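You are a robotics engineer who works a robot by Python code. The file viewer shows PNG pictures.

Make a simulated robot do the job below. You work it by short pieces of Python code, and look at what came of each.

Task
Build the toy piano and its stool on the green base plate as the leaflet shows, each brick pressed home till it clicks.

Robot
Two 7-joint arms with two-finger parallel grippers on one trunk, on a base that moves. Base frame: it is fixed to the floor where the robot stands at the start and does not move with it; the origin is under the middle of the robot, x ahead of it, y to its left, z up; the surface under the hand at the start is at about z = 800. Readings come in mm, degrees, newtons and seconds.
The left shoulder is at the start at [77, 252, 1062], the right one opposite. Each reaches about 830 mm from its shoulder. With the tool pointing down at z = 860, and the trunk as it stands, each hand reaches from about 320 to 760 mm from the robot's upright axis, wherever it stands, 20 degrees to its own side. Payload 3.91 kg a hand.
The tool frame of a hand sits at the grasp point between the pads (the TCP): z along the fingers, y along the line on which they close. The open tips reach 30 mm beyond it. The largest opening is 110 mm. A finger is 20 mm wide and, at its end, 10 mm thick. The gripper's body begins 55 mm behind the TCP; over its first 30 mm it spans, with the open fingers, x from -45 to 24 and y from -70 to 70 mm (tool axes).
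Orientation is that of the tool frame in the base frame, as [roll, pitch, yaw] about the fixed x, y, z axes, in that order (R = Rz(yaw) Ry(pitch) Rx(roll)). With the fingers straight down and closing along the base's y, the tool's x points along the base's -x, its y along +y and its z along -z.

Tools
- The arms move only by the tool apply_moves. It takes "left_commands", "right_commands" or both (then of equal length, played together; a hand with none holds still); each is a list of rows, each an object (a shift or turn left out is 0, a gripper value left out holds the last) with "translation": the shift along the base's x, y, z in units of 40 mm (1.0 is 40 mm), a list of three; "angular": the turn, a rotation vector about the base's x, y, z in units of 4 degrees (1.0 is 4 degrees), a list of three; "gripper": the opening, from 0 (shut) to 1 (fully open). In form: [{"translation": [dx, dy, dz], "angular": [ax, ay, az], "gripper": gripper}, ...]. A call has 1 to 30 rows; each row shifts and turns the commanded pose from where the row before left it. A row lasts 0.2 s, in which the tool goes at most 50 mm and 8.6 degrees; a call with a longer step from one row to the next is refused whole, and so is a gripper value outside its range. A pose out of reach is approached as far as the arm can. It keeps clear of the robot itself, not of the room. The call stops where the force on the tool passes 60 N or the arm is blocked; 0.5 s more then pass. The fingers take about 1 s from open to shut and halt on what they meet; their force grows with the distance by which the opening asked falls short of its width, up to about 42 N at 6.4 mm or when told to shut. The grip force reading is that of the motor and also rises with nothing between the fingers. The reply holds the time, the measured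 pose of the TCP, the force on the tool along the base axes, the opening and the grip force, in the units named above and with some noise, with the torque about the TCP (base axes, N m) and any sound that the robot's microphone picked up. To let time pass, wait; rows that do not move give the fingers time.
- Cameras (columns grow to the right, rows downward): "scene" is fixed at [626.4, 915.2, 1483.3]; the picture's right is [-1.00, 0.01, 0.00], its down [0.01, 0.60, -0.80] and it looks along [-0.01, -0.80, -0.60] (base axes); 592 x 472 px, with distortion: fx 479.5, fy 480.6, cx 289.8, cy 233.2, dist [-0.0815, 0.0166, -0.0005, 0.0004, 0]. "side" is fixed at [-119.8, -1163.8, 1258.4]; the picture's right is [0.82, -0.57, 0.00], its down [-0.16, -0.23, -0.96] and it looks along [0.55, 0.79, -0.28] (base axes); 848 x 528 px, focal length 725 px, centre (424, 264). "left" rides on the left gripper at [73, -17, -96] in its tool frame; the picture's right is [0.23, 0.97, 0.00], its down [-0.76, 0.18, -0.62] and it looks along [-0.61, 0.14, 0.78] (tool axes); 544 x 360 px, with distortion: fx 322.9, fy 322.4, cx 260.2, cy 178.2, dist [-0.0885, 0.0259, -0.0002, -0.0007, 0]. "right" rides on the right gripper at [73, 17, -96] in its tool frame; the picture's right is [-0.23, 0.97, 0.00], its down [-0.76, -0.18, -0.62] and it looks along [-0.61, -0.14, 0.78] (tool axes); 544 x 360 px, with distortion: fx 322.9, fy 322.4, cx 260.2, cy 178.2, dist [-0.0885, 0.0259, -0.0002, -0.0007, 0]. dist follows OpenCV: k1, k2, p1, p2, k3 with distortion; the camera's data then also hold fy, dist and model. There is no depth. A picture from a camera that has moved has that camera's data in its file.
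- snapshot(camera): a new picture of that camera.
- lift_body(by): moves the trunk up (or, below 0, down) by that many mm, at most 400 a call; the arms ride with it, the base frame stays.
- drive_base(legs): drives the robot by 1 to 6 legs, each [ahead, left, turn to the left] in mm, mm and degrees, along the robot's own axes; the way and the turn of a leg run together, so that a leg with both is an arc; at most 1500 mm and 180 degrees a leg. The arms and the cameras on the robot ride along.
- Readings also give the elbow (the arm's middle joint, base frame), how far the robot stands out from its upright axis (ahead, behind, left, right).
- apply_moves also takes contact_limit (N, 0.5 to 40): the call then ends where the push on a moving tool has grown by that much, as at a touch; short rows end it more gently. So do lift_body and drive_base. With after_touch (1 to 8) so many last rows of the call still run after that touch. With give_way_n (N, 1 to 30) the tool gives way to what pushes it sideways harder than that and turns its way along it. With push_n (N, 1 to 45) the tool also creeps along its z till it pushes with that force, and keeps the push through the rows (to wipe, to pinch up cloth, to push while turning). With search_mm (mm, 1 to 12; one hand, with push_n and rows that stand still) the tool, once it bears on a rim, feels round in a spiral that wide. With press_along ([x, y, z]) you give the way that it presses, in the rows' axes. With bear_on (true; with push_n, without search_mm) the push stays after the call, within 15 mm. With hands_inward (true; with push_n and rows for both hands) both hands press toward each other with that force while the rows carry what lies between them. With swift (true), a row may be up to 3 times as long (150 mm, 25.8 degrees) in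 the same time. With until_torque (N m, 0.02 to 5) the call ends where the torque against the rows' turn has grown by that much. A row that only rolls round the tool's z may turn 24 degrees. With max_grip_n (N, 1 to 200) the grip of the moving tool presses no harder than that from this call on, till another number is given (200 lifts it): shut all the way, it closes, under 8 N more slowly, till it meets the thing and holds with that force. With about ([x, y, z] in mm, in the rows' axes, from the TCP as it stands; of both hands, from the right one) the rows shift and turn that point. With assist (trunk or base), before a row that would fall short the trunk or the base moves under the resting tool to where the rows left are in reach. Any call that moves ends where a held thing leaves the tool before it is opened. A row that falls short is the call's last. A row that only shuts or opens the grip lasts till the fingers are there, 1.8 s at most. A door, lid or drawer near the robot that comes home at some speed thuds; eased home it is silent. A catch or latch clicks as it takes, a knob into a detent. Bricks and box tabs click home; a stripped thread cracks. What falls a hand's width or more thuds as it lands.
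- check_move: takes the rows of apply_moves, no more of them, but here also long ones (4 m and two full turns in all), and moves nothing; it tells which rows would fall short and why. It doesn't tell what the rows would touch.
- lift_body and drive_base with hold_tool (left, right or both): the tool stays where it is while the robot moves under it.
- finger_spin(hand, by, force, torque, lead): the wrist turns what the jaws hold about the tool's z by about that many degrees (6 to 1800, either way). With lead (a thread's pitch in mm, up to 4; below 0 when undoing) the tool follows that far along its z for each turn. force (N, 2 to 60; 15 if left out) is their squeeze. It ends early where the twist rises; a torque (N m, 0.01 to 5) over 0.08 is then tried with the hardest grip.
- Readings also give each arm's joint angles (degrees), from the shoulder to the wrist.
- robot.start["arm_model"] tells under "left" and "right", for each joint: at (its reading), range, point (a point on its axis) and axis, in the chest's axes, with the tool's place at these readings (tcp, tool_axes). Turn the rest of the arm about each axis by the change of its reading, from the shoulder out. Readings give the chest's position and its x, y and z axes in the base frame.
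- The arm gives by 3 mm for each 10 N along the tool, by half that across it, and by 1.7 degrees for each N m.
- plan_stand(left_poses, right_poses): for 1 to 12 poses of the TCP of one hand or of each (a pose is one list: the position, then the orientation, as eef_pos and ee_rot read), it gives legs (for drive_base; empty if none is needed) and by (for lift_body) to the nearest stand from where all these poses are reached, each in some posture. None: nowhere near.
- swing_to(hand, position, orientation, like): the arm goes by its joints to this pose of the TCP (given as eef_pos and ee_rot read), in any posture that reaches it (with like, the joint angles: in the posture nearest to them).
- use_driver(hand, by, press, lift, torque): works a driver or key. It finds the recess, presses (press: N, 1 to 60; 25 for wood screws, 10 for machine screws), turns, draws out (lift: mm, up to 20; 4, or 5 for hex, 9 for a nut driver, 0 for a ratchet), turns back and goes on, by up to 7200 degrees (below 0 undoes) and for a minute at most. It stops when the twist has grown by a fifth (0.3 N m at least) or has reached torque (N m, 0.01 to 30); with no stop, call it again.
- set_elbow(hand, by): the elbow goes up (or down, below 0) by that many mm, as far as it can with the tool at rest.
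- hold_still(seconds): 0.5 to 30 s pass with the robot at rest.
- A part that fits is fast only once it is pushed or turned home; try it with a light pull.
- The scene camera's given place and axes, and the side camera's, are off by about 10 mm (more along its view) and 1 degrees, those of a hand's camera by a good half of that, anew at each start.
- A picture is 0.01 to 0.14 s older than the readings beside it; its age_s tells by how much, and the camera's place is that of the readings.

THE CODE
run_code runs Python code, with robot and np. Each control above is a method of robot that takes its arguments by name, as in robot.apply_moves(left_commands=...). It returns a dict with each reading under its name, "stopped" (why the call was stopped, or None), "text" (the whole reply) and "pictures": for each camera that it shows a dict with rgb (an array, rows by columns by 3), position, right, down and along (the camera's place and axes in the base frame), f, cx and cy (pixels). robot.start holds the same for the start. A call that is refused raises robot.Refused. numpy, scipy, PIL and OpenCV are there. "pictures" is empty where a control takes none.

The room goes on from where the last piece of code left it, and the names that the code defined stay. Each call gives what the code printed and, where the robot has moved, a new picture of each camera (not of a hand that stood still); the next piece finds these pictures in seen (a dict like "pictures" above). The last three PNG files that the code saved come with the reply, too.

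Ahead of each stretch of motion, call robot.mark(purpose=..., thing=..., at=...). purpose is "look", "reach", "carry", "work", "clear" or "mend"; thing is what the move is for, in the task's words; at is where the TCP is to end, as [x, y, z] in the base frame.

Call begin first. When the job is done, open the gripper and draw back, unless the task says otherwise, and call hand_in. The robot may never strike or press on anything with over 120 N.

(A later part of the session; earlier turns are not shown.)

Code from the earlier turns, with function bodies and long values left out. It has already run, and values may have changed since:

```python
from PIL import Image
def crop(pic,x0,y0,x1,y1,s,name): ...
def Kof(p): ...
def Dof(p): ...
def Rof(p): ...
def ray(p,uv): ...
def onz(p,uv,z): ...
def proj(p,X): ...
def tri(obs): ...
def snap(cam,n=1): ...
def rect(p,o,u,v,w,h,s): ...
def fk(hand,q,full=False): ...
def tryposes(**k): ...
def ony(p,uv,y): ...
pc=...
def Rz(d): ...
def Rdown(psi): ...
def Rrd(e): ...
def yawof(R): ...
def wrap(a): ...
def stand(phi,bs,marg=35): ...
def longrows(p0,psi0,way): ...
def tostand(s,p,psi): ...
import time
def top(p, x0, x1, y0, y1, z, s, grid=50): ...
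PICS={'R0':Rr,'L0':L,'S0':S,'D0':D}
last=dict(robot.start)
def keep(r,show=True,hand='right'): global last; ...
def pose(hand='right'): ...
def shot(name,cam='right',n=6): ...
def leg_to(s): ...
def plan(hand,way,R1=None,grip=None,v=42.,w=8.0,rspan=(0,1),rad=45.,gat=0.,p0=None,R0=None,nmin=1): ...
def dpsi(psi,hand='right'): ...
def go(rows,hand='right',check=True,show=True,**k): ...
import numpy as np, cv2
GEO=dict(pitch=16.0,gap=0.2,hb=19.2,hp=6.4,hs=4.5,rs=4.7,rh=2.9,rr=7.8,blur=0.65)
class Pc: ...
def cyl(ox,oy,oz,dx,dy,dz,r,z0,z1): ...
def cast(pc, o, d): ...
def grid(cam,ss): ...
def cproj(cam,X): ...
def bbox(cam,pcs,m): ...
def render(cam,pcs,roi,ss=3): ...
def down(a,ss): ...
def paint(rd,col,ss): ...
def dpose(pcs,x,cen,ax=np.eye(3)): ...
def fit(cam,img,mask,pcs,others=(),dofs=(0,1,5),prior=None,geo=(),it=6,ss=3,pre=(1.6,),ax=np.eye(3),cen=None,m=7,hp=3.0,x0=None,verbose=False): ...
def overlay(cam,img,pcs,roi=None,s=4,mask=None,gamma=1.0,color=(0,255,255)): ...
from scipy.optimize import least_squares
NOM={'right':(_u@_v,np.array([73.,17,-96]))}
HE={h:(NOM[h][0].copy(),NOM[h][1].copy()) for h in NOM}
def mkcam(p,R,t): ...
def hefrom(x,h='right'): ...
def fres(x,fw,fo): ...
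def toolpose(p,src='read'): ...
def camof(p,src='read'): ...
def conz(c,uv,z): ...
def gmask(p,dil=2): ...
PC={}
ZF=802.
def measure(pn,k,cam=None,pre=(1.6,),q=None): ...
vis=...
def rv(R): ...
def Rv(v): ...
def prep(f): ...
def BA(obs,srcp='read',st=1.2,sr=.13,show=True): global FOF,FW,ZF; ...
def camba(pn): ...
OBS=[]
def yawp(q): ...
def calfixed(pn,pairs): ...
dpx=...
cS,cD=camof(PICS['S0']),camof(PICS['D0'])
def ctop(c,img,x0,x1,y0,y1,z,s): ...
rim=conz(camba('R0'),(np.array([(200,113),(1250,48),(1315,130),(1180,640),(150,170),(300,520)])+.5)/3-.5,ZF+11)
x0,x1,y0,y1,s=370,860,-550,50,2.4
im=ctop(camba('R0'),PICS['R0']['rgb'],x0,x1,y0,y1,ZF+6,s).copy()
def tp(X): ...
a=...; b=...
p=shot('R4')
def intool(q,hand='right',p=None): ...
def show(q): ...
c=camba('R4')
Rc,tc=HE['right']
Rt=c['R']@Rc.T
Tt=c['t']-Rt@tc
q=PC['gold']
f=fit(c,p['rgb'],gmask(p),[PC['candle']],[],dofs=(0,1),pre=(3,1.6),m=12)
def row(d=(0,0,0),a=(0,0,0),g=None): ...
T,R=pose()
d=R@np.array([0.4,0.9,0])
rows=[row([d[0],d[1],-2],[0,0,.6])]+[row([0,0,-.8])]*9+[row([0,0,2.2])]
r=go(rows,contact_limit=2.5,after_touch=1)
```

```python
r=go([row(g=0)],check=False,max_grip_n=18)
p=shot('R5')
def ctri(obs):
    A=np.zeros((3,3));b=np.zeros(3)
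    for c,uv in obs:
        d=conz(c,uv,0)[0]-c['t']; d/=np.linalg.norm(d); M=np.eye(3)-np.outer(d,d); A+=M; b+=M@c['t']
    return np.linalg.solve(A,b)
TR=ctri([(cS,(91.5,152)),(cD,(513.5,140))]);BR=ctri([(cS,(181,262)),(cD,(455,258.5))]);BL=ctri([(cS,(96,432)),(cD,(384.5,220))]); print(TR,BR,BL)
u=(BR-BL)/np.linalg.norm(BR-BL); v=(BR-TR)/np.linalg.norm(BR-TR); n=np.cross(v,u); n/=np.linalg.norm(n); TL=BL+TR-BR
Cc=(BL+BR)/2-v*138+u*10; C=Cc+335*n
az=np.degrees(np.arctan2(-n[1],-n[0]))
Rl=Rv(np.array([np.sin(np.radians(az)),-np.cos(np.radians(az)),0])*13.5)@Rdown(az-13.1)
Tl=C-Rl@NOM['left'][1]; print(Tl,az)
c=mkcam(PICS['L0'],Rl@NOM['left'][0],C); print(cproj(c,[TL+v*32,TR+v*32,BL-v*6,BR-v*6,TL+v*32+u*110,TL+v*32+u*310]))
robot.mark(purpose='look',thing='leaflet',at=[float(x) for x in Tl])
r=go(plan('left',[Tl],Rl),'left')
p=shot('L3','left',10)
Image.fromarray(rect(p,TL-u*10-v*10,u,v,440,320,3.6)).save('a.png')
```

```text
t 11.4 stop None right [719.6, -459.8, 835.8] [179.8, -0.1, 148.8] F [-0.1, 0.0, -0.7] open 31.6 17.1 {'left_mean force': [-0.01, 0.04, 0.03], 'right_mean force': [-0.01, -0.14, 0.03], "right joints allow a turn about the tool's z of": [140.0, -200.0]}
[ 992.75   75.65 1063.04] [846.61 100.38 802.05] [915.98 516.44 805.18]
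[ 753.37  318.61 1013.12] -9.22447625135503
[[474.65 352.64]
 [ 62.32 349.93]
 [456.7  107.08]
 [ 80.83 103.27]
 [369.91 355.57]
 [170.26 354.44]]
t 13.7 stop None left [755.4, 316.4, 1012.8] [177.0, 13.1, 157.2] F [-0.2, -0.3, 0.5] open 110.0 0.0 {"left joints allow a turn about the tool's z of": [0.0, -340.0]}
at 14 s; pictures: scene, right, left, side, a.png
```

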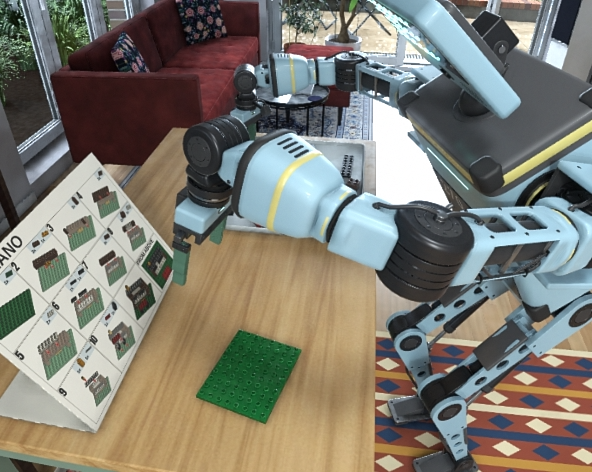

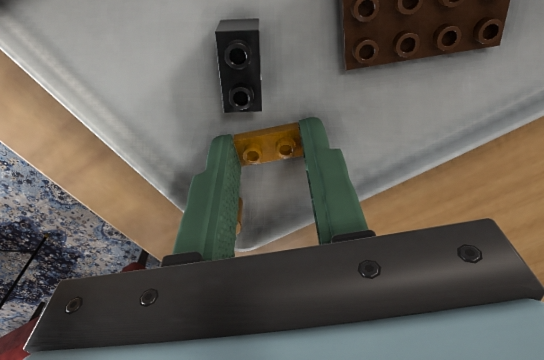

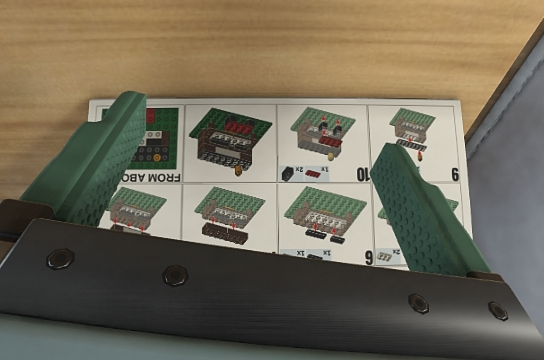

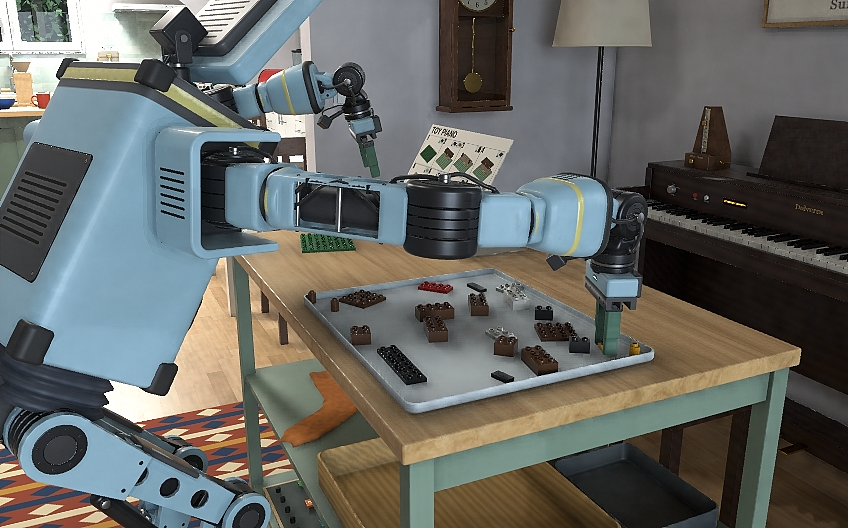

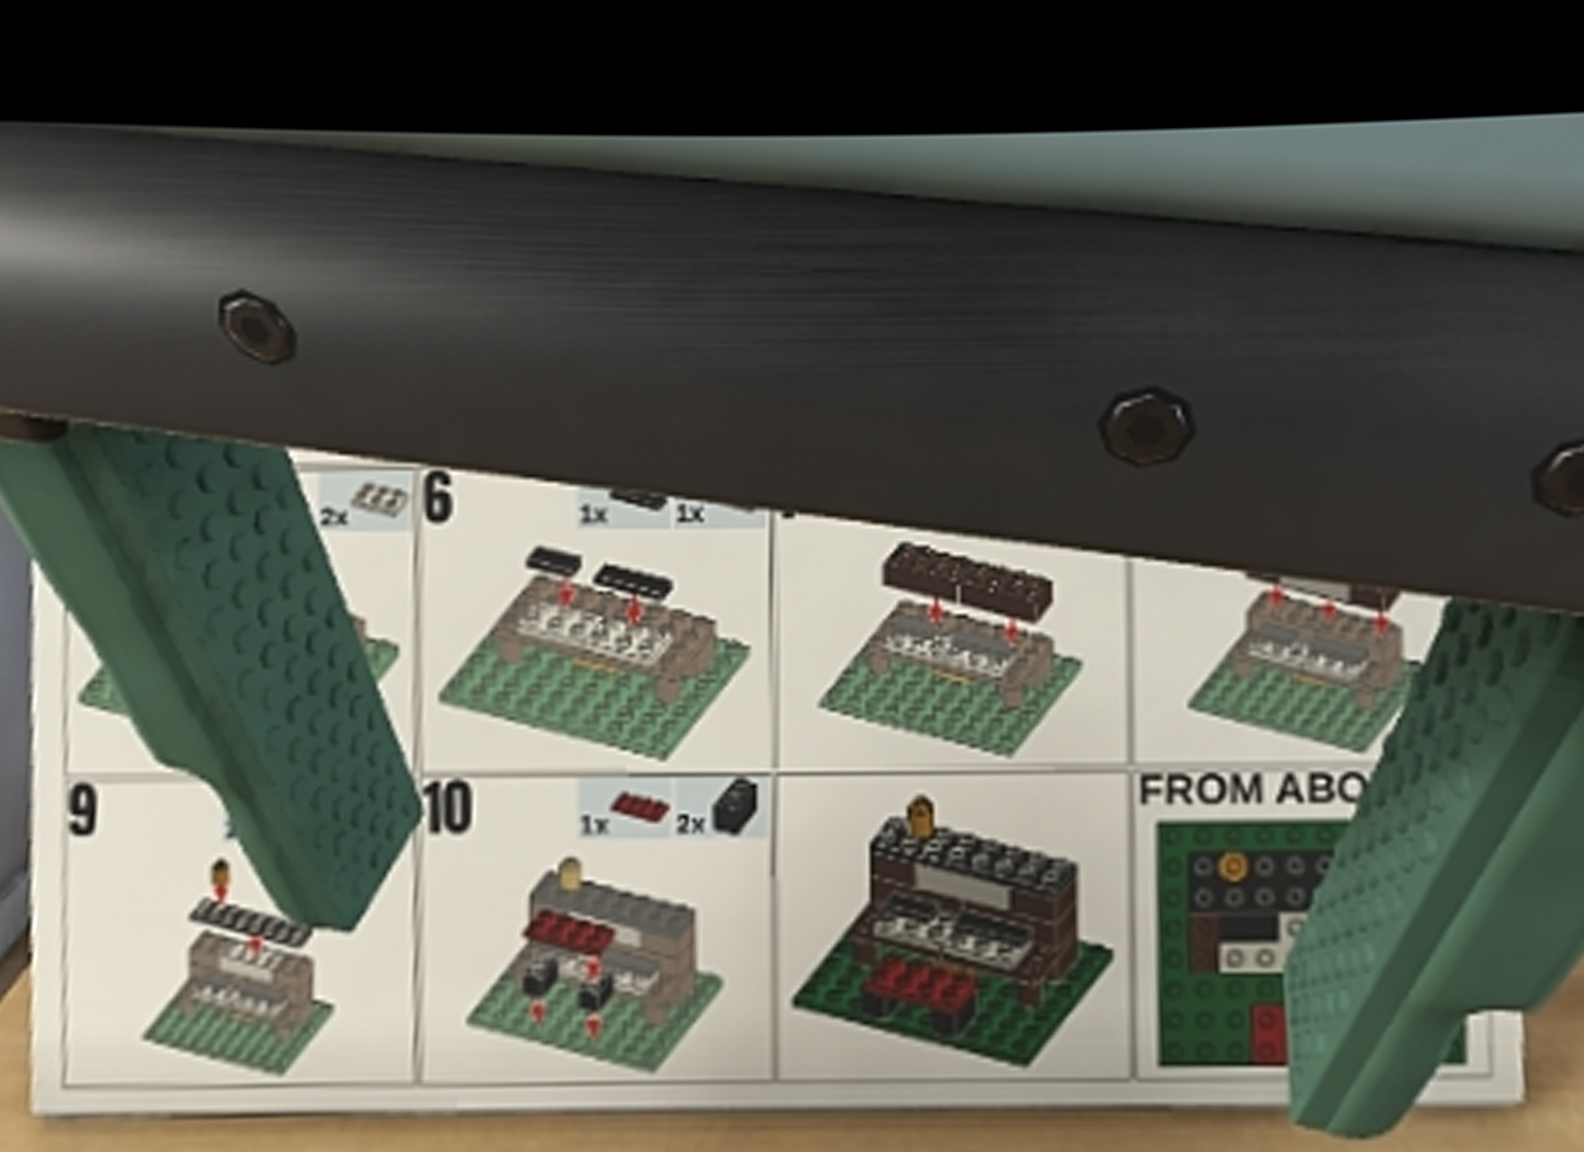

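```python
def cell(i,j): return TL+u*(10+98.5*(j+.5))+v*(33+86.5*(i+.5))
for pitch,dist,off in((36,245,25),(38,235,20),(33,255,30)):
    tgt=TL+u*205+v*(33+60)
    dep=np.radians(51.4-pitch+8); dv=np.array([np.cos(dep)*np.cos(np.radians(az)),np.cos(dep)*np.sin(np.radians(az)),-np.sin(dep)])
    C=tgt-dv*dist+np.array([0,0,-off*0])
    Rl=Rv(np.array([np.sin(np.radians(az)),-np.cos(np.radians(az)),0])*pitch)@Rdown(az-13.1); Tl=C-Rl@NOM['left'][1]
    c=mkcam(PICS['L0'],Rl@NOM['left'][0],C)
    tips=np.array([[x,y,30] for x in(-10,10) for y in(-65,65)]+[[-45,y,-55] for y in(-70,70)])@Rl.T+Tl
    print(Tl,'clear',((tips-BR)@n).min(),cproj(c,[cell(0,1),cell(0,2),cell(0,3),cell(1,0),cell(1,1),cell(1,3),TL+u*205+v*33]).round().tolist(),robot.check_move(left_commands=plan('left',[Tl],Rl))['text'])
p=PICS['L3']
Image.fromarray(rect(p,TL+u*100+v*200,u,v,310,100,5.5)).save('a.png')
print(show(intool(fit(camof(PICS['R5']),PICS['R5']['rgb'],gmask(PICS['R5']),[PC['gold']],[],dofs=(0,1,5))['pcs'][0],p=PICS['R5'])))
```

```text
[ 876.74  314.46 1047.48] clear 87.74609715961786 [[322.0, 156.0], [193.0, 154.0], [69.0, 154.0], [459.0, 41.0], [327.0, 36.0], [55.0, 37.0], [260.0, 208.0]] left hand would fall short: row 4, 5, 6 (row 4: joint 7 at its end (1 is at the shoulder); short by 24.0 mm and 4.0 degrees; another posture of the arm reaches the last pose; with assist the robot looks for a place from which the rows are in reach)
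[ 883.8   313.31 1040.03] clear 78.21509321073651 [[324.0, 156.0], [190.0, 155.0], [62.0, 155.0], [470.0, 37.0], [330.0, 32.0], [44.0, 33.0], [260.0, 210.0]] left hand would fall short: row 4, 5, 6 (row 4: joint 7 at its end (1 is at the shoulder); short by 22.0 mm and 4.0 degrees; another posture of the arm reaches the last pose; with assist the robot looks for a place from which the rows are in reach)
[ 871.33  315.33 1057.48] clear 96.97987634289775 [[319.0, 155.0], [195.0, 154.0], [76.0, 153.0], [449.0, 46.0], [323.0, 41.0], [66.0, 42.0], [260.0, 207.0]] left hand would fall short: row 4, 5, 6 (row 4: joint 7 at its end (1 is at the shoulder); short by 33.0 mm and 5.0 degrees; another posture of the arm reaches the last pose; with assist the robot looks for a place from which the rows are in reach)
pos [ 0.76  0.27 31.65] yaw 90.20 tilt [0.1 0.2]
at 14 s; pictures: scene, side, a.png
```

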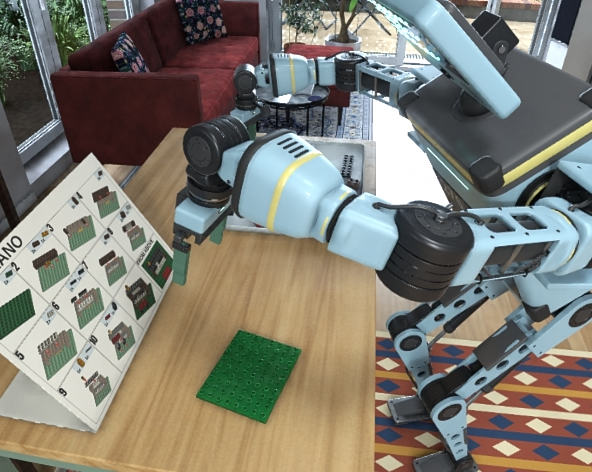

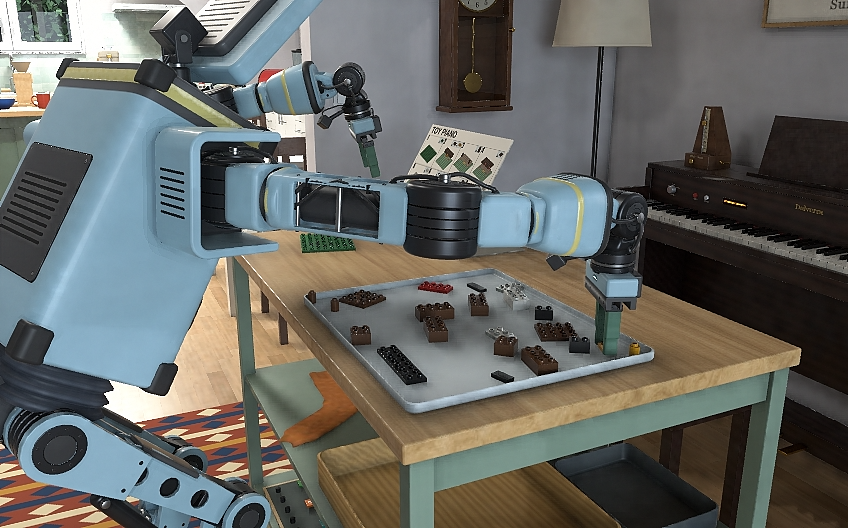

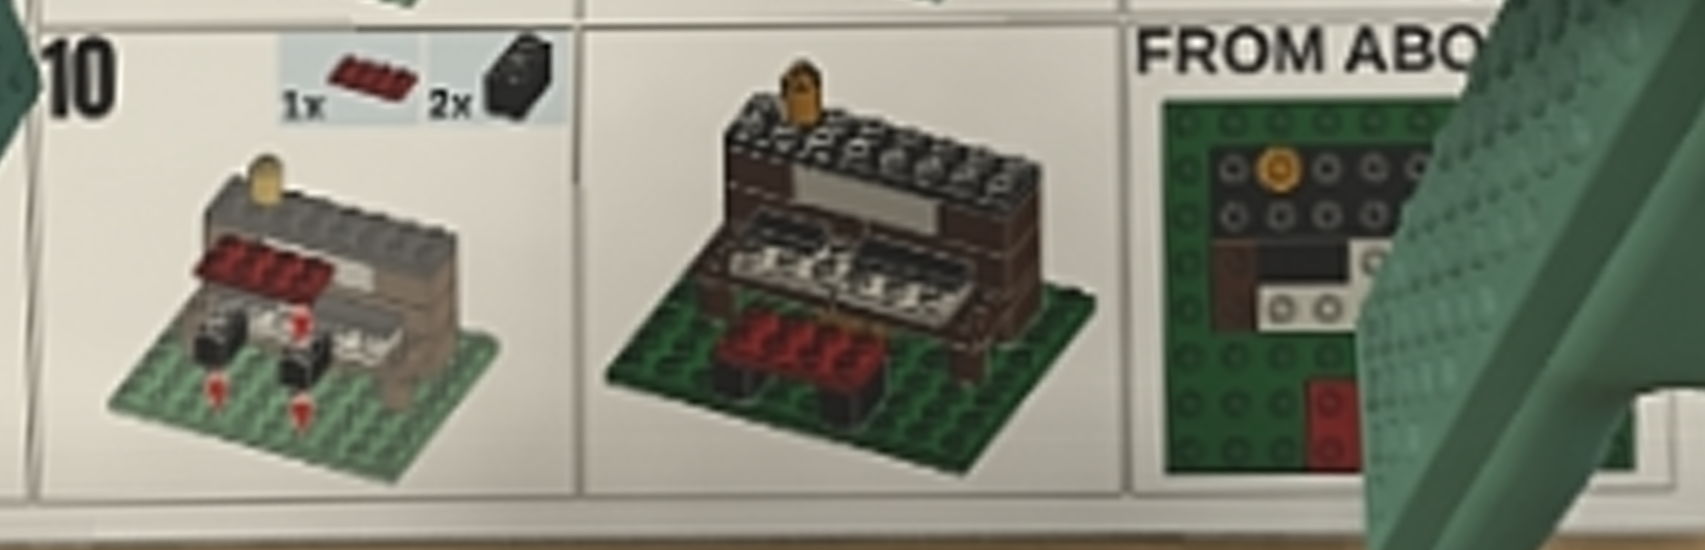

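```python
best=None
for da in (15,25,35):
    pitch,dist=36,235; a2=az+da
    tgt=TL+u*200+v*(33+55)
    dep=np.radians(51.4-pitch+8); dv=np.array([np.cos(dep)*np.cos(np.radians(a2)),np.cos(dep)*np.sin(np.radians(a2)),-np.sin(dep)])
    C=tgt-dv*dist
    Rl=Rv(np.array([np.sin(np.radians(a2)),-np.cos(np.radians(a2)),0])*pitch)@Rdown(a2-13.1); Tl=C-Rl@NOM['left'][1]
    c=mkcam(PICS['L0'],Rl@NOM['left'][0],C)
    tips=np.array([[x,y,30] for x in(-10,10) for y in(-65,65)]+[[-45,y,-55] for y in(-70,70)])@Rl.T+Tl
    tx=robot.check_move(left_commands=plan('left',[Tl],Rl))['text']
    print(da,Tl,'clear',((tips-BR)@n).min(),cproj(c,[cell(0,1),cell(0,2),cell(0,3),cell(1,0),cell(1,1),cell(1,3),TL+u*205+v*33]).round().tolist(),tx[:120])
    if 'every row' in tx and best is None and ((tips-BR)@n).min()>45: best=(Tl,Rl)
if best:
    robot.mark(purpose='look',thing='leaflet',at=[float(x) for x in best[0]])
    r=go(plan('left',[best[0]],best[1]),'left')
    p=shot('L4','left',10)
    Image.fromarray(rect(p,TL+u*0+v*20,u,v,420,200,4)).save('a.png')
    Image.fromarray(rect(p,TL+u*105+v*30,u,v,205,95,8)).save('b.png')
```

```text
15 [ 888.28  291.78 1047.89] clear 72.70570949637089 [[311.0, 155.0], [179.0, 141.0], [23.0, 126.0], [440.0, 62.0], [331.0, 37.0], [21.0, -21.0], [244.0, 205.0]] every row is in reach
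25 [ 891.49  274.89 1047.89] clear 58.96017360097052 [[306.0, 157.0], [179.0, 136.0], [5.0, 107.0], [423.0, 79.0], [333.0, 45.0], [18.0, -61.0], [238.0, 204.0]] left hand would fall short: row 6, 7 (row 6: the arm is stretched; short by 8.0 mm and 2.0 degrees; no clear posture rea
35 [ 897.58  258.82 1047.89] clear 43.911041909992626 [[299.0, 160.0], [182.0, 130.0], [-6.0, 83.0], [404.0, 93.0], [333.0, 53.0], [27.0, -105.0], [233.0, 203.0]] left hand would fall short: row 6, 7, 8 (row 6: the arm would meet the robot's body; short by 15.0 mm and 4.0 degrees; n
t 15.4 stop None left [886.4, 294.3, 1049.0] [170.6, 34.8, 169.7] F [0.4, 0.2, 0.4] open 110.0 0.1 {"left joints allow a turn about the tool's z of": [0.0, -340.0]}
at 15 s; pictures: scene, left, side, a.png, b.png
```

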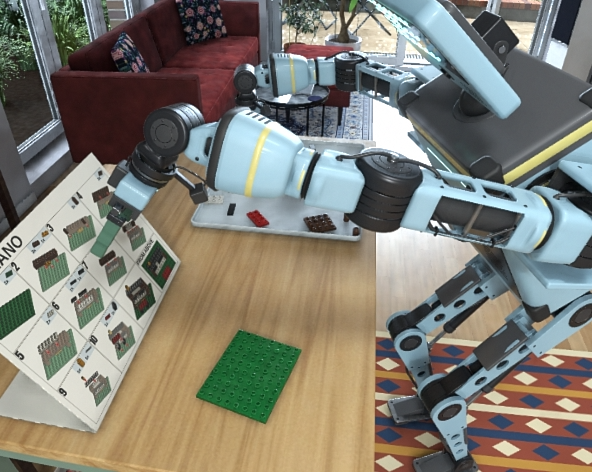

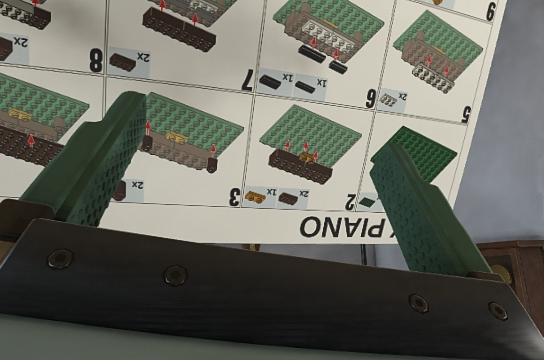

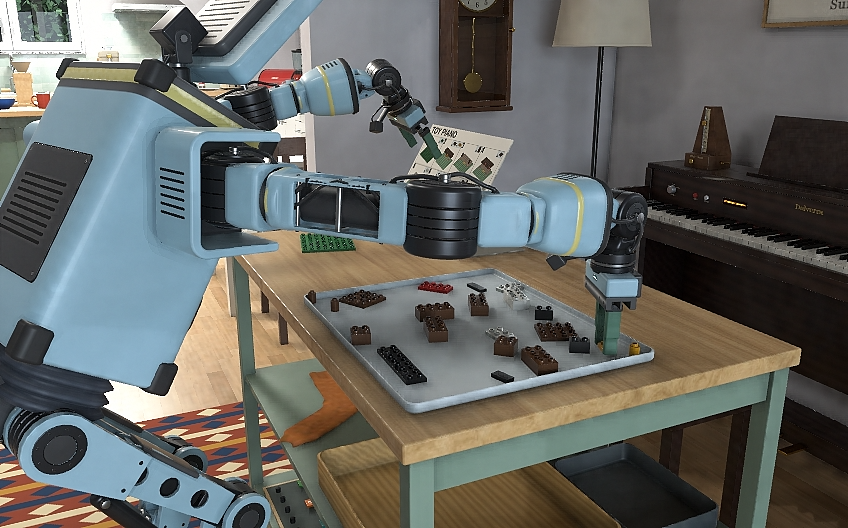

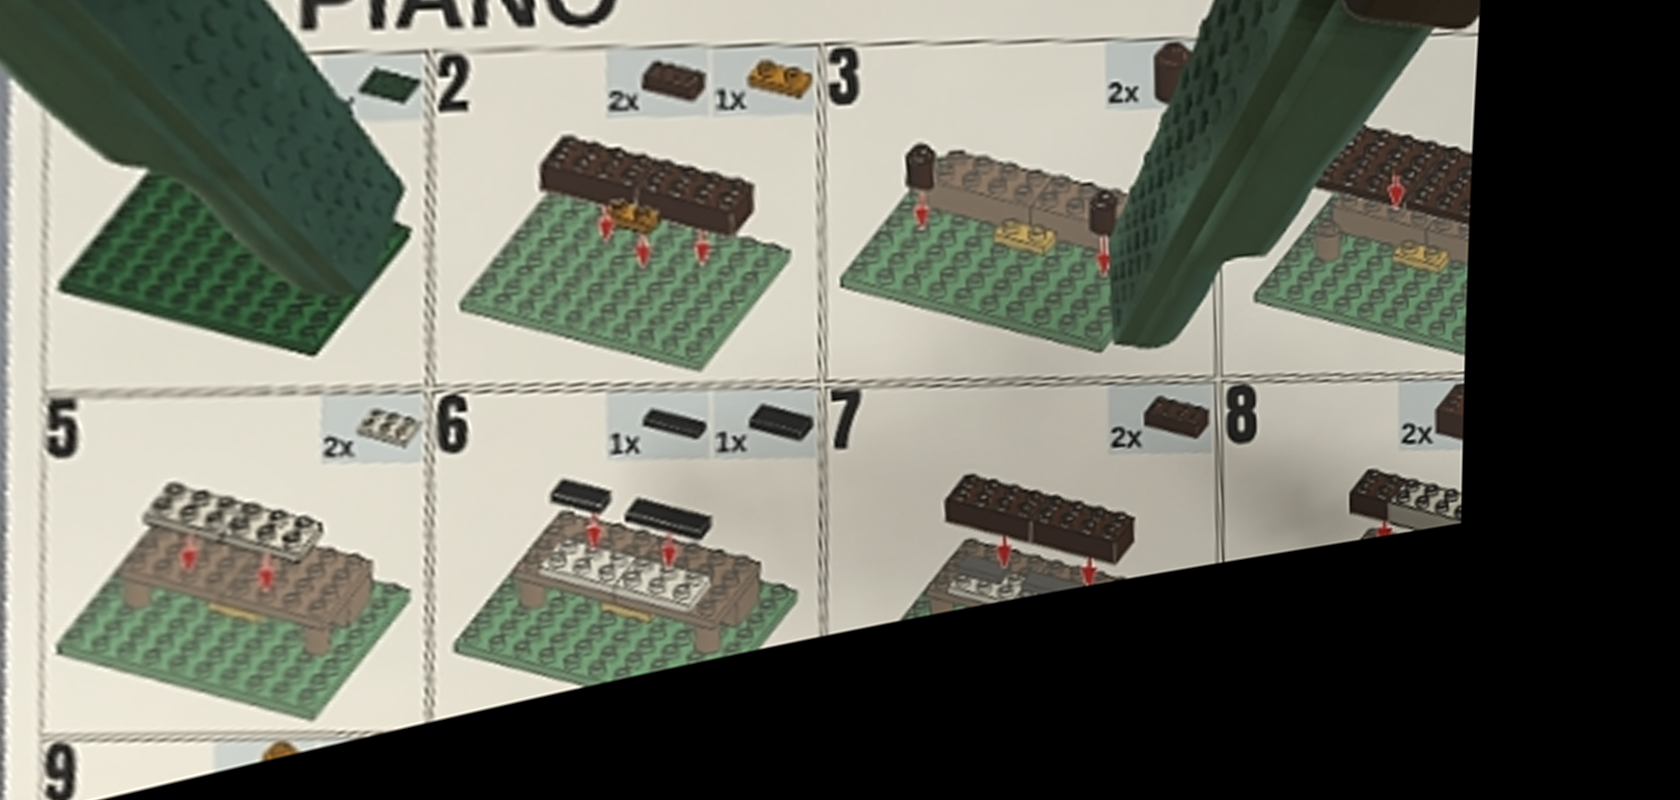

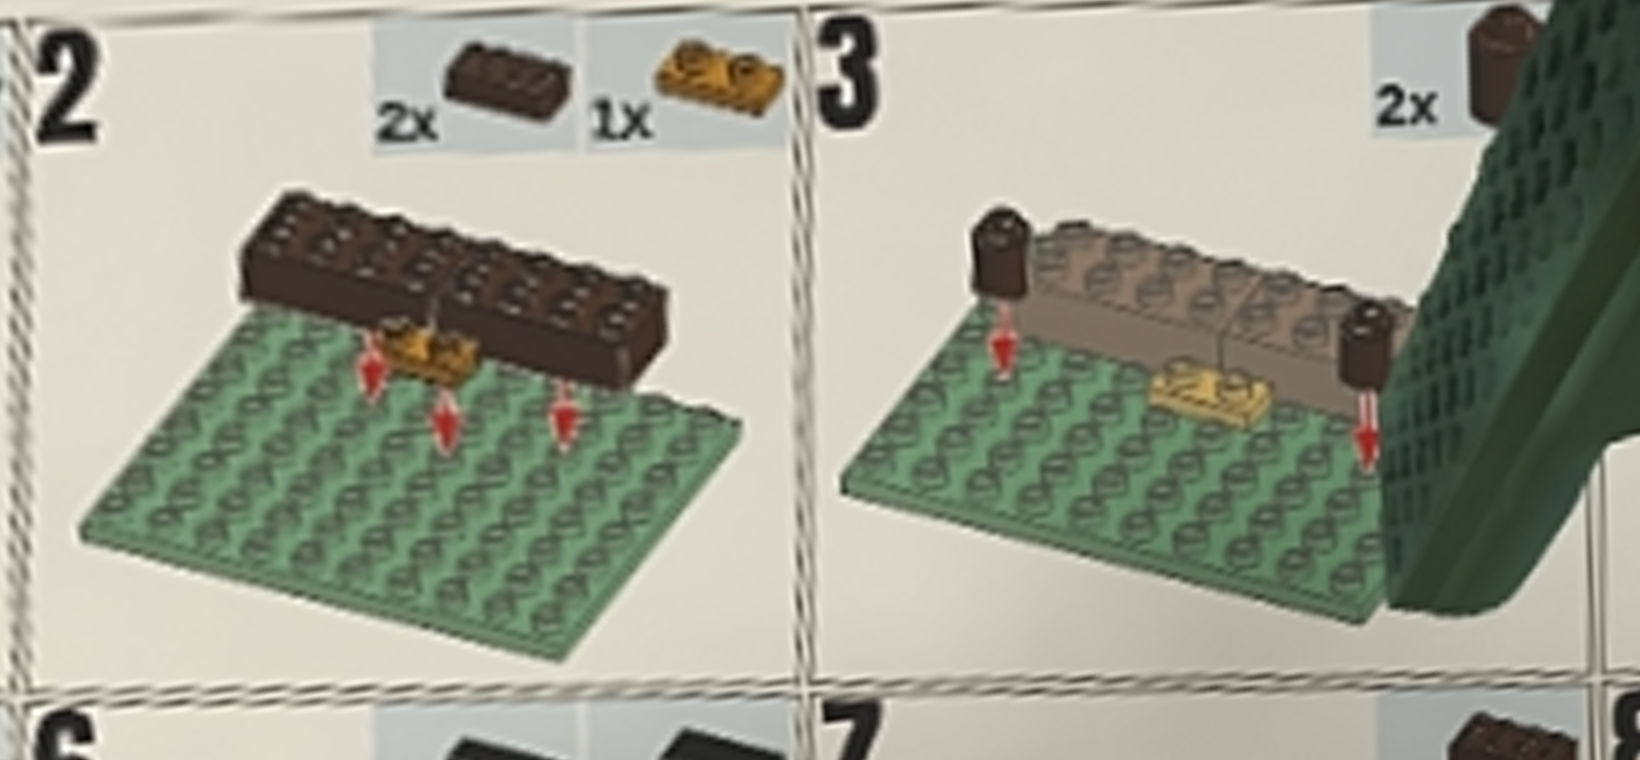

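```python
def inrobot(p):
    x,y,h=last['robot x, y, heading']; return Rz(h)@np.array(p,float)+[x,y,0]
def both(lr,rr,**k):
    n=max(len(lr),len(rr)); lr=lr+[row()]*(n-len(lr)); rr=rr+[row()]*(n-len(rr))
    tx=robot.check_move(left_commands=lr,right_commands=rr)['text']
    if 'short' in tx: raise RuntimeError(tx)
    return keep(robot.apply_moves(left_commands=lr,right_commands=rr,**k))
P2=stand(20,230,45); P1=stand(20,60,45)
T,R=pose(); h=last['robot x, y, heading'][2]
carry=inrobot([440,-230,930])
robot.mark(purpose='carry',thing='gold 1x2 plate (pedals)',at=[676,400,842])
r=both(plan('left',[inrobot([380,310,1020])],Rdown(h+10)),plan('right',[T+[0,0,90],carry],dpsi(-23),rspan=(.15,1)))
print(r['left_eef_pos'],r['left_elbow'],r['stands out'])
shot('R6')
r=keep(robot.drive_base(legs=[leg_to(P2)])); print(r['text'])
shot('R7');
```

```text
t 18.7 stop None right [603.4, -54.9, 929.9] [-180.0, -0.1, 157.1] F [1.3, 0.5, 0.4] open 31.6 16.7 {"left joints allow a turn about the tool's z of": [60.0, -280.0], "right joints allow a turn about the tool's z of": [70.0, -270.0]}
[443.6, 461.8, 1019.7] [229.8, 669.2, 1119.5] [492.0, 311.0, 620.0, 567.0]
t 22.7 stop None right [662.1, 340.4, 930.0] [-180.0, -0.1, 157.2] F [-0.5, 0.0, 0.7] open 31.6 17.0 {}
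t: 22.7
left_eef_pos: [502.3, 856.4, 1018.6]
left_ee_rot: [179.9, 0.2, -158.9]
left_force: [0.2, -0.9, 0.0]
left_moment: [-0.02, -0.01, -0.01]
left_opening: 110.0
left_grasp_force: 0.1
left_joint angles: [141.4, 69.1, -83.6, 126.9, -69.3, 105.2, -108.9]
left_elbow: [290.5, 1062.6, 1117.5]
right_eef_pos: [662.1, 340.4, 930.0]
right_ee_rot: [-180.0, -0.1, 157.2]
right_force: [-0.5, 0.0, 0.7]
right_moment: [0.01, 0.01, -0.03]
right_opening: 31.6
right_grasp_force: 17.0
right_joint angles: [126.0, 53.2, -84.9, 120.7, 96.4, -95.9, 101.8]
right_elbow: [576.2, 46.8, 1085.4]
trunk travel left (down, up): [-330.0, 185.0]
robot x, y, heading: [186.3, 476.7, 10.9]
stands out: [492.0, 311.0, 620.0, 567.0]
chest position: [245.1, 491.0, 1076.9]
chest axes: [[0.8325, 0.1628, -0.5296], [-0.1915, 0.9815, 0.0006], [0.5199, 0.101, 0.8482]]
at 23 s; pictures: scene, right, left, side
```

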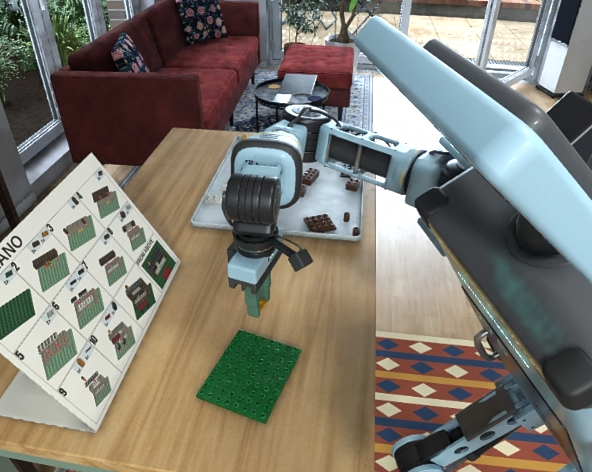

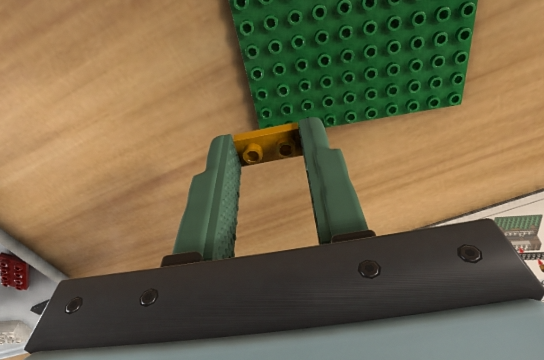

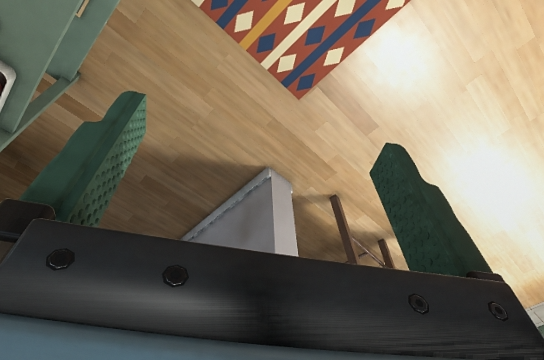

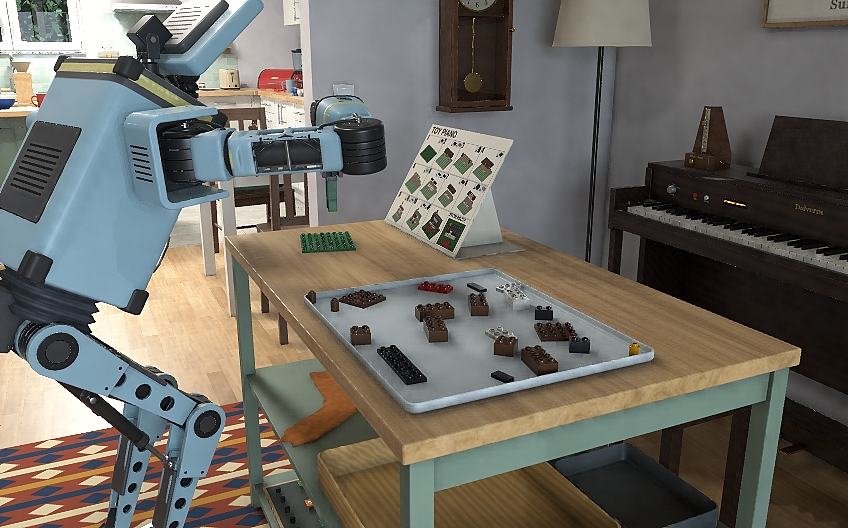

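```python
X=conz(cS,[(240,331),(301,350),(265,423),(196,397)],804); print(X)
p=PICS['R7']; c=camof(p)
Y=conz(c,[(461,103),(259,127.5)],806); print(Y,np.linalg.norm(Y[0]-Y[1]))
d=Y[1]-Y[0]; yw=np.degrees(np.arctan2(d[1],d[0])); print(yw)
BASE=Pc(10,8,'base',None,Rz(yw),np.r_[(Y.mean(0)-Rz(yw)@[0,63.7,0])[:2],800],'base')
def heldmask(p,q,dil=2):
    m=gmask(p)
    if q is not None:
        c=mkcam(p,*HE['right']); k=np.zeros(m.shape,np.uint8)
        cv2.fillConvexPoly(k,cv2.convexHull(np.round(cproj(c,q.corners())*8).astype(np.int32)),1,shift=3)
        m&=cv2.dilate(k,np.ones((2*dil+1,2*dil+1),np.uint8))==0
    return m
HELD=Pc(2,1,'p',None,np.diag([-1.,1,-1])@Rz(90),[0.3,0.2,32.3],'gold')
t0=time.time()
f=fit(c,p['rgb'],heldmask(p,HELD),[BASE],dofs=(0,1,2,5),ss=2,pre=(2.5,)); print(f['x'],f['sd'],f['expl'],show(f['pcs'][0]),time.time()-t0)
f=fit(c,p['rgb'],heldmask(p,HELD),f['pcs'],dofs=range(6),ss=2,pre=()); print(f['x'],f['sd'],f['expl'],show(f['pcs'][0]),time.time()-t0)
BASE=f['pcs'][0]
Image.fromarray(overlay(c,p['rgb'],[BASE],None,5,heldmask(p,HELD))).save('a.png')
for pn in('R5','R6','R7'):
    p=PICS[pn]; ch=mkcam(p,*HE['right'])
    for dofs in((0,1,5),(0,1,2,5),range(6)):
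        f=fit(ch,p['rgb'],gmask(p,1),[HELD],dofs=dofs,pre=(),prior=[3,3,2,3,3,3]); print(pn,f['x'],f['sd'],round(f['expl'],2))
Image.fromarray(overlay(ch,p['rgb'],f['pcs'],None,10,gmask(p,1))).save('b.png')
```

```text
[[700.62 309.29 804.  ]
 [587.51 356.92 804.  ]
 [650.06 502.65 804.  ]
 [765.07 453.36 804.  ]]
[[767.07 452.85 806.  ]
 [694.13 310.58 806.  ]] 159.87134116821338
-117.1462897996687
[ 2.6  -4.65 -0.09  0.    0.    2.18] [0.04 0.03 0.07 0.03] 0.1121849921623167 pos [676.52 406.13 799.91] yaw -114.97 tilt [0. 0.] 2.522439956665039
[ 1.11 -0.68 -0.58 -0.51 -0.21  0.95] [0.01 0.01 0.03 0.02 0.02 0.01] 0.6584772346746222 pos [677.65 405.39 799.33] yaw -114.02 tilt [-0.22  0.5 ] 4.691060781478882
R5 [0.07 0.02 0.   0.   0.   0.07] [0.03 0.04 0.18] 0.52
R5 [-0.44 -0.09  0.87  0.    0.    0.06] [0.11 0.05 0.17 0.18] 0.53
R5 [-0.3   0.1   0.63 -3.1  -1.21 -1.75] [0.11 0.06 0.16 0.58 0.35 0.38] 0.54
R6 [-0.02 -0.02  0.    0.    0.   -0.1 ] [0.02 0.06 0.11] 0.69
R6 [-0.56 -0.13  0.87  0.    0.   -0.19] [0.07 0.06 0.11 0.11] 0.71
R6 [-0.53 -0.06  0.79 -1.34  0.27 -1.06] [0.08 0.06 0.12 0.49 0.25 0.32] 0.71
R7 [ 0.    0.05  0.    0.    0.   -0.2 ] [0.03 0.08 0.17] 0.51
R7 [-0.58 -0.05  0.89  0.    0.   -0.26] [0.12 0.08 0.19 0.17] 0.52
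R7 [-0.46  0.03  0.69 -1.2   0.39 -1.05] [0.13 0.1  0.21 0.76 0.3  0.5 ] 0.52
at 23 s; pictures: a.png, b.png
```

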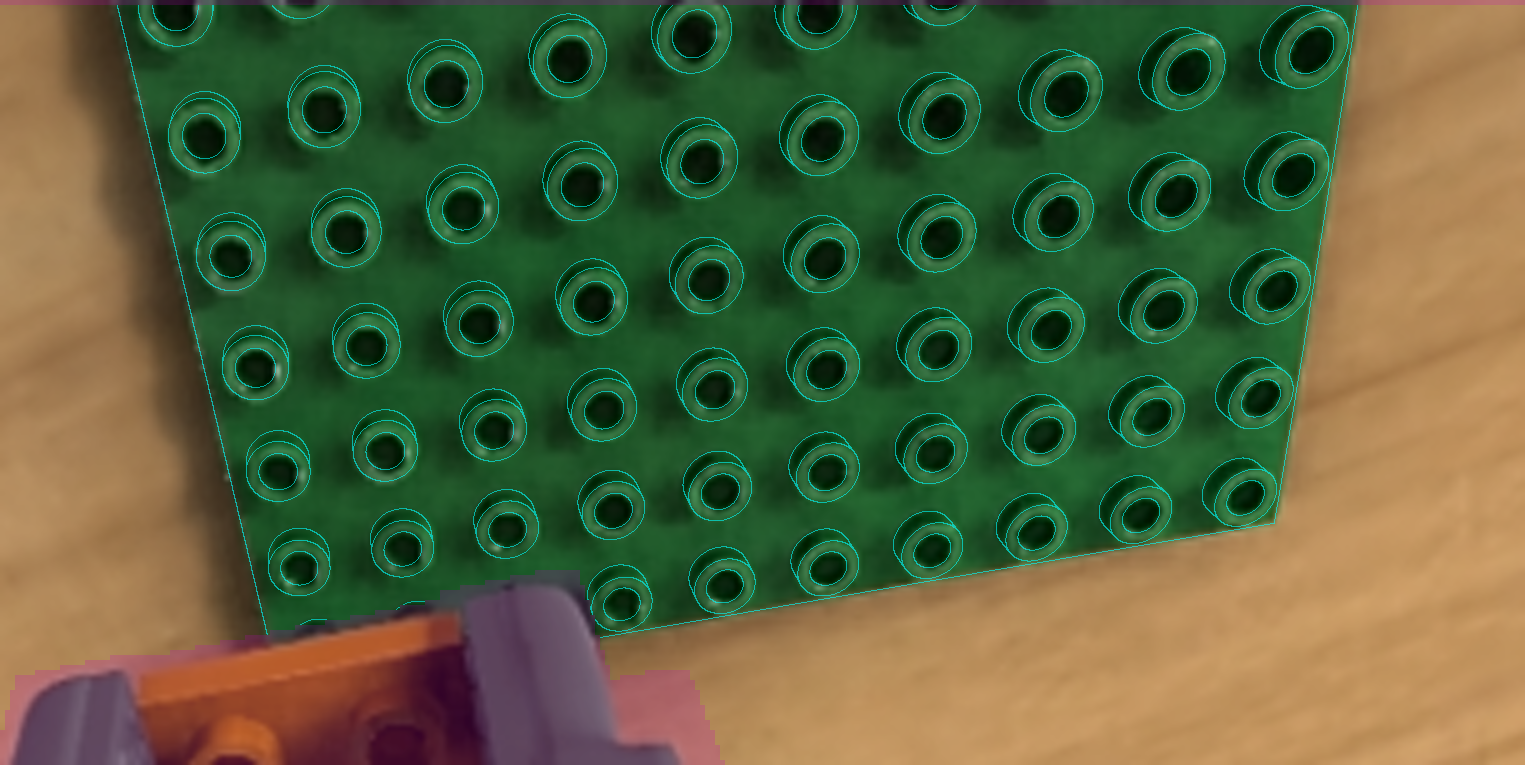

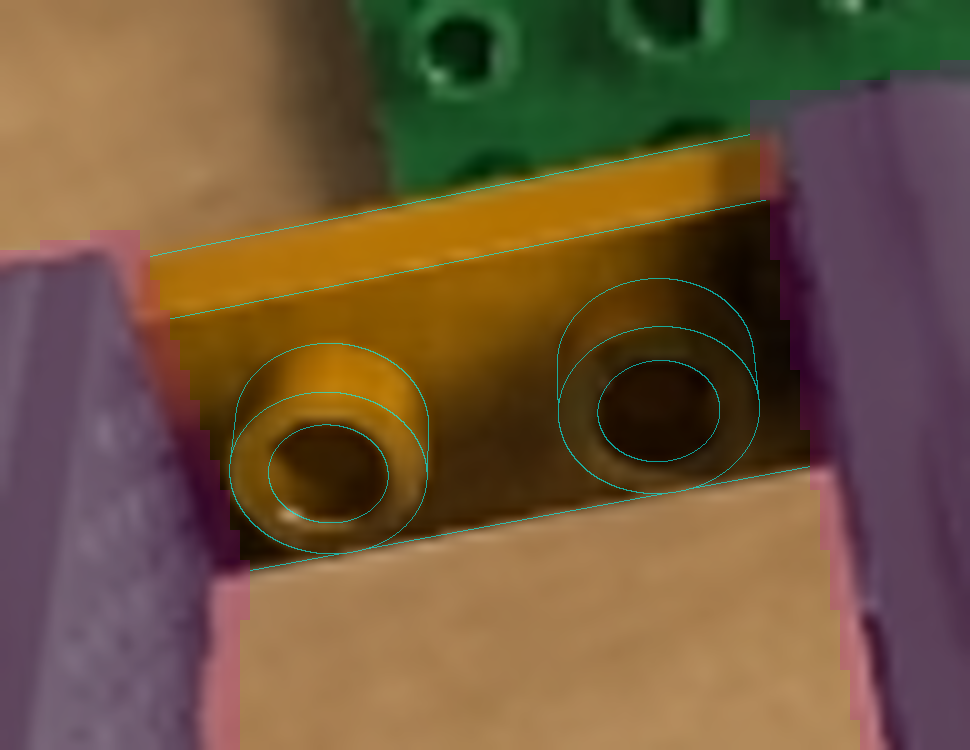

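```python
GEO['hp']=6.4
def slot(nx,ny,kind,c0,r0,z,rot=False,name=''):
    w,d=(ny,nx) if rot else (nx,ny)
    return Pc(nx,ny,kind,None,Rz(90) if rot else np.eye(3),[(c0+(w-1)/2-4.5)*16,(3.5-(r0+(d-1)/2))*16,6.4+z],name)
BUILT={}
def world(q,base=None): b=base or BASE; return q.moved(b.R,b.t)
def level(q): 
    top=q.t+q.R[:,2]*(q.h+GEO['hs']); return q.at(Rz(yawp(q)),top-[0,0,q.h+GEO['hs']])
def tool_for(sl,held,psi,base=None):
    w=world(sl,base); best=None
    if held.kind=='r':
        R=Rdown(psi); return w.t-R@held.t,R
    for a in ((0,90,180,270) if held.nx==held.ny else (0,180)):
        R=w.R@Rz(a)@held.R.T; e=abs(wrap(yawof(R)-psi))
        if best is None or e<best[0]: best=(e,w.t-R@held.t,R)
    return best[1:]
BASE=level(BASE); HELD=HELD.at(HELD.R@Rz(.15),[0.1,0.2,32.6])
SL=slot(2,1,'p',4,3,0,name='gold')
Tt,Rt=tool_for(SL,HELD,-23); print(Tt,yawof(Rt))
r=go(plan('right',[Tt+[0,0,30],Tt+[0,0,11]],Rt,v=30,rad=15))
p=shot('R8'); c=camof(p)
for dofs in((0,1,2,5),range(6)):
    f=fit(c,p['rgb'],heldmask(p,HELD),[BASE],dofs=dofs,ss=2,pre=(1.6,)); print(f['x'],f['sd'],f['expl'],show(f['pcs'][0]))
    a,b=tool_for(SL,HELD,-23,f['pcs'][0]); print(a-p['T'],rv(b@p['R'].T))
Image.fromarray(overlay(c,p['rgb'],f['pcs'],None,4,heldmask(p,HELD))).save('a.png')
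```

```text
[684.93 402.01 838.33] -24.169631231263086
t 24.2 stop None right [688.0, 402.1, 847.6] [180.0, 0.2, 155.9] F [0.2, -0.2, -0.4] open 31.6 16.6 {"right joints allow a turn about the tool's z of": [60.0, -270.0]}
[ 3.07 -0.39 -0.27  0.    0.    0.33] [0.01 0.   0.01 0.  ] 0.6822921966635616 pos [680.68 405.09 799.07] yaw -113.69 tilt [0. 0.]
[ 0.02 -0.44 -9.53] [0.08 0.18 0.26]
[ 3.1  -0.37 -0.24 -0.28 -0.03  0.26] [0.01 0.   0.01 0.01 0.01 0.  ] 0.689864366672795 pos [680.71 405.09 799.09] yaw -113.76 tilt [-0.03  0.28]
[ 0.03 -0.27 -9.49] [-0.2   0.15  0.19]
at 24 s; pictures: scene, right, side, a.png
```

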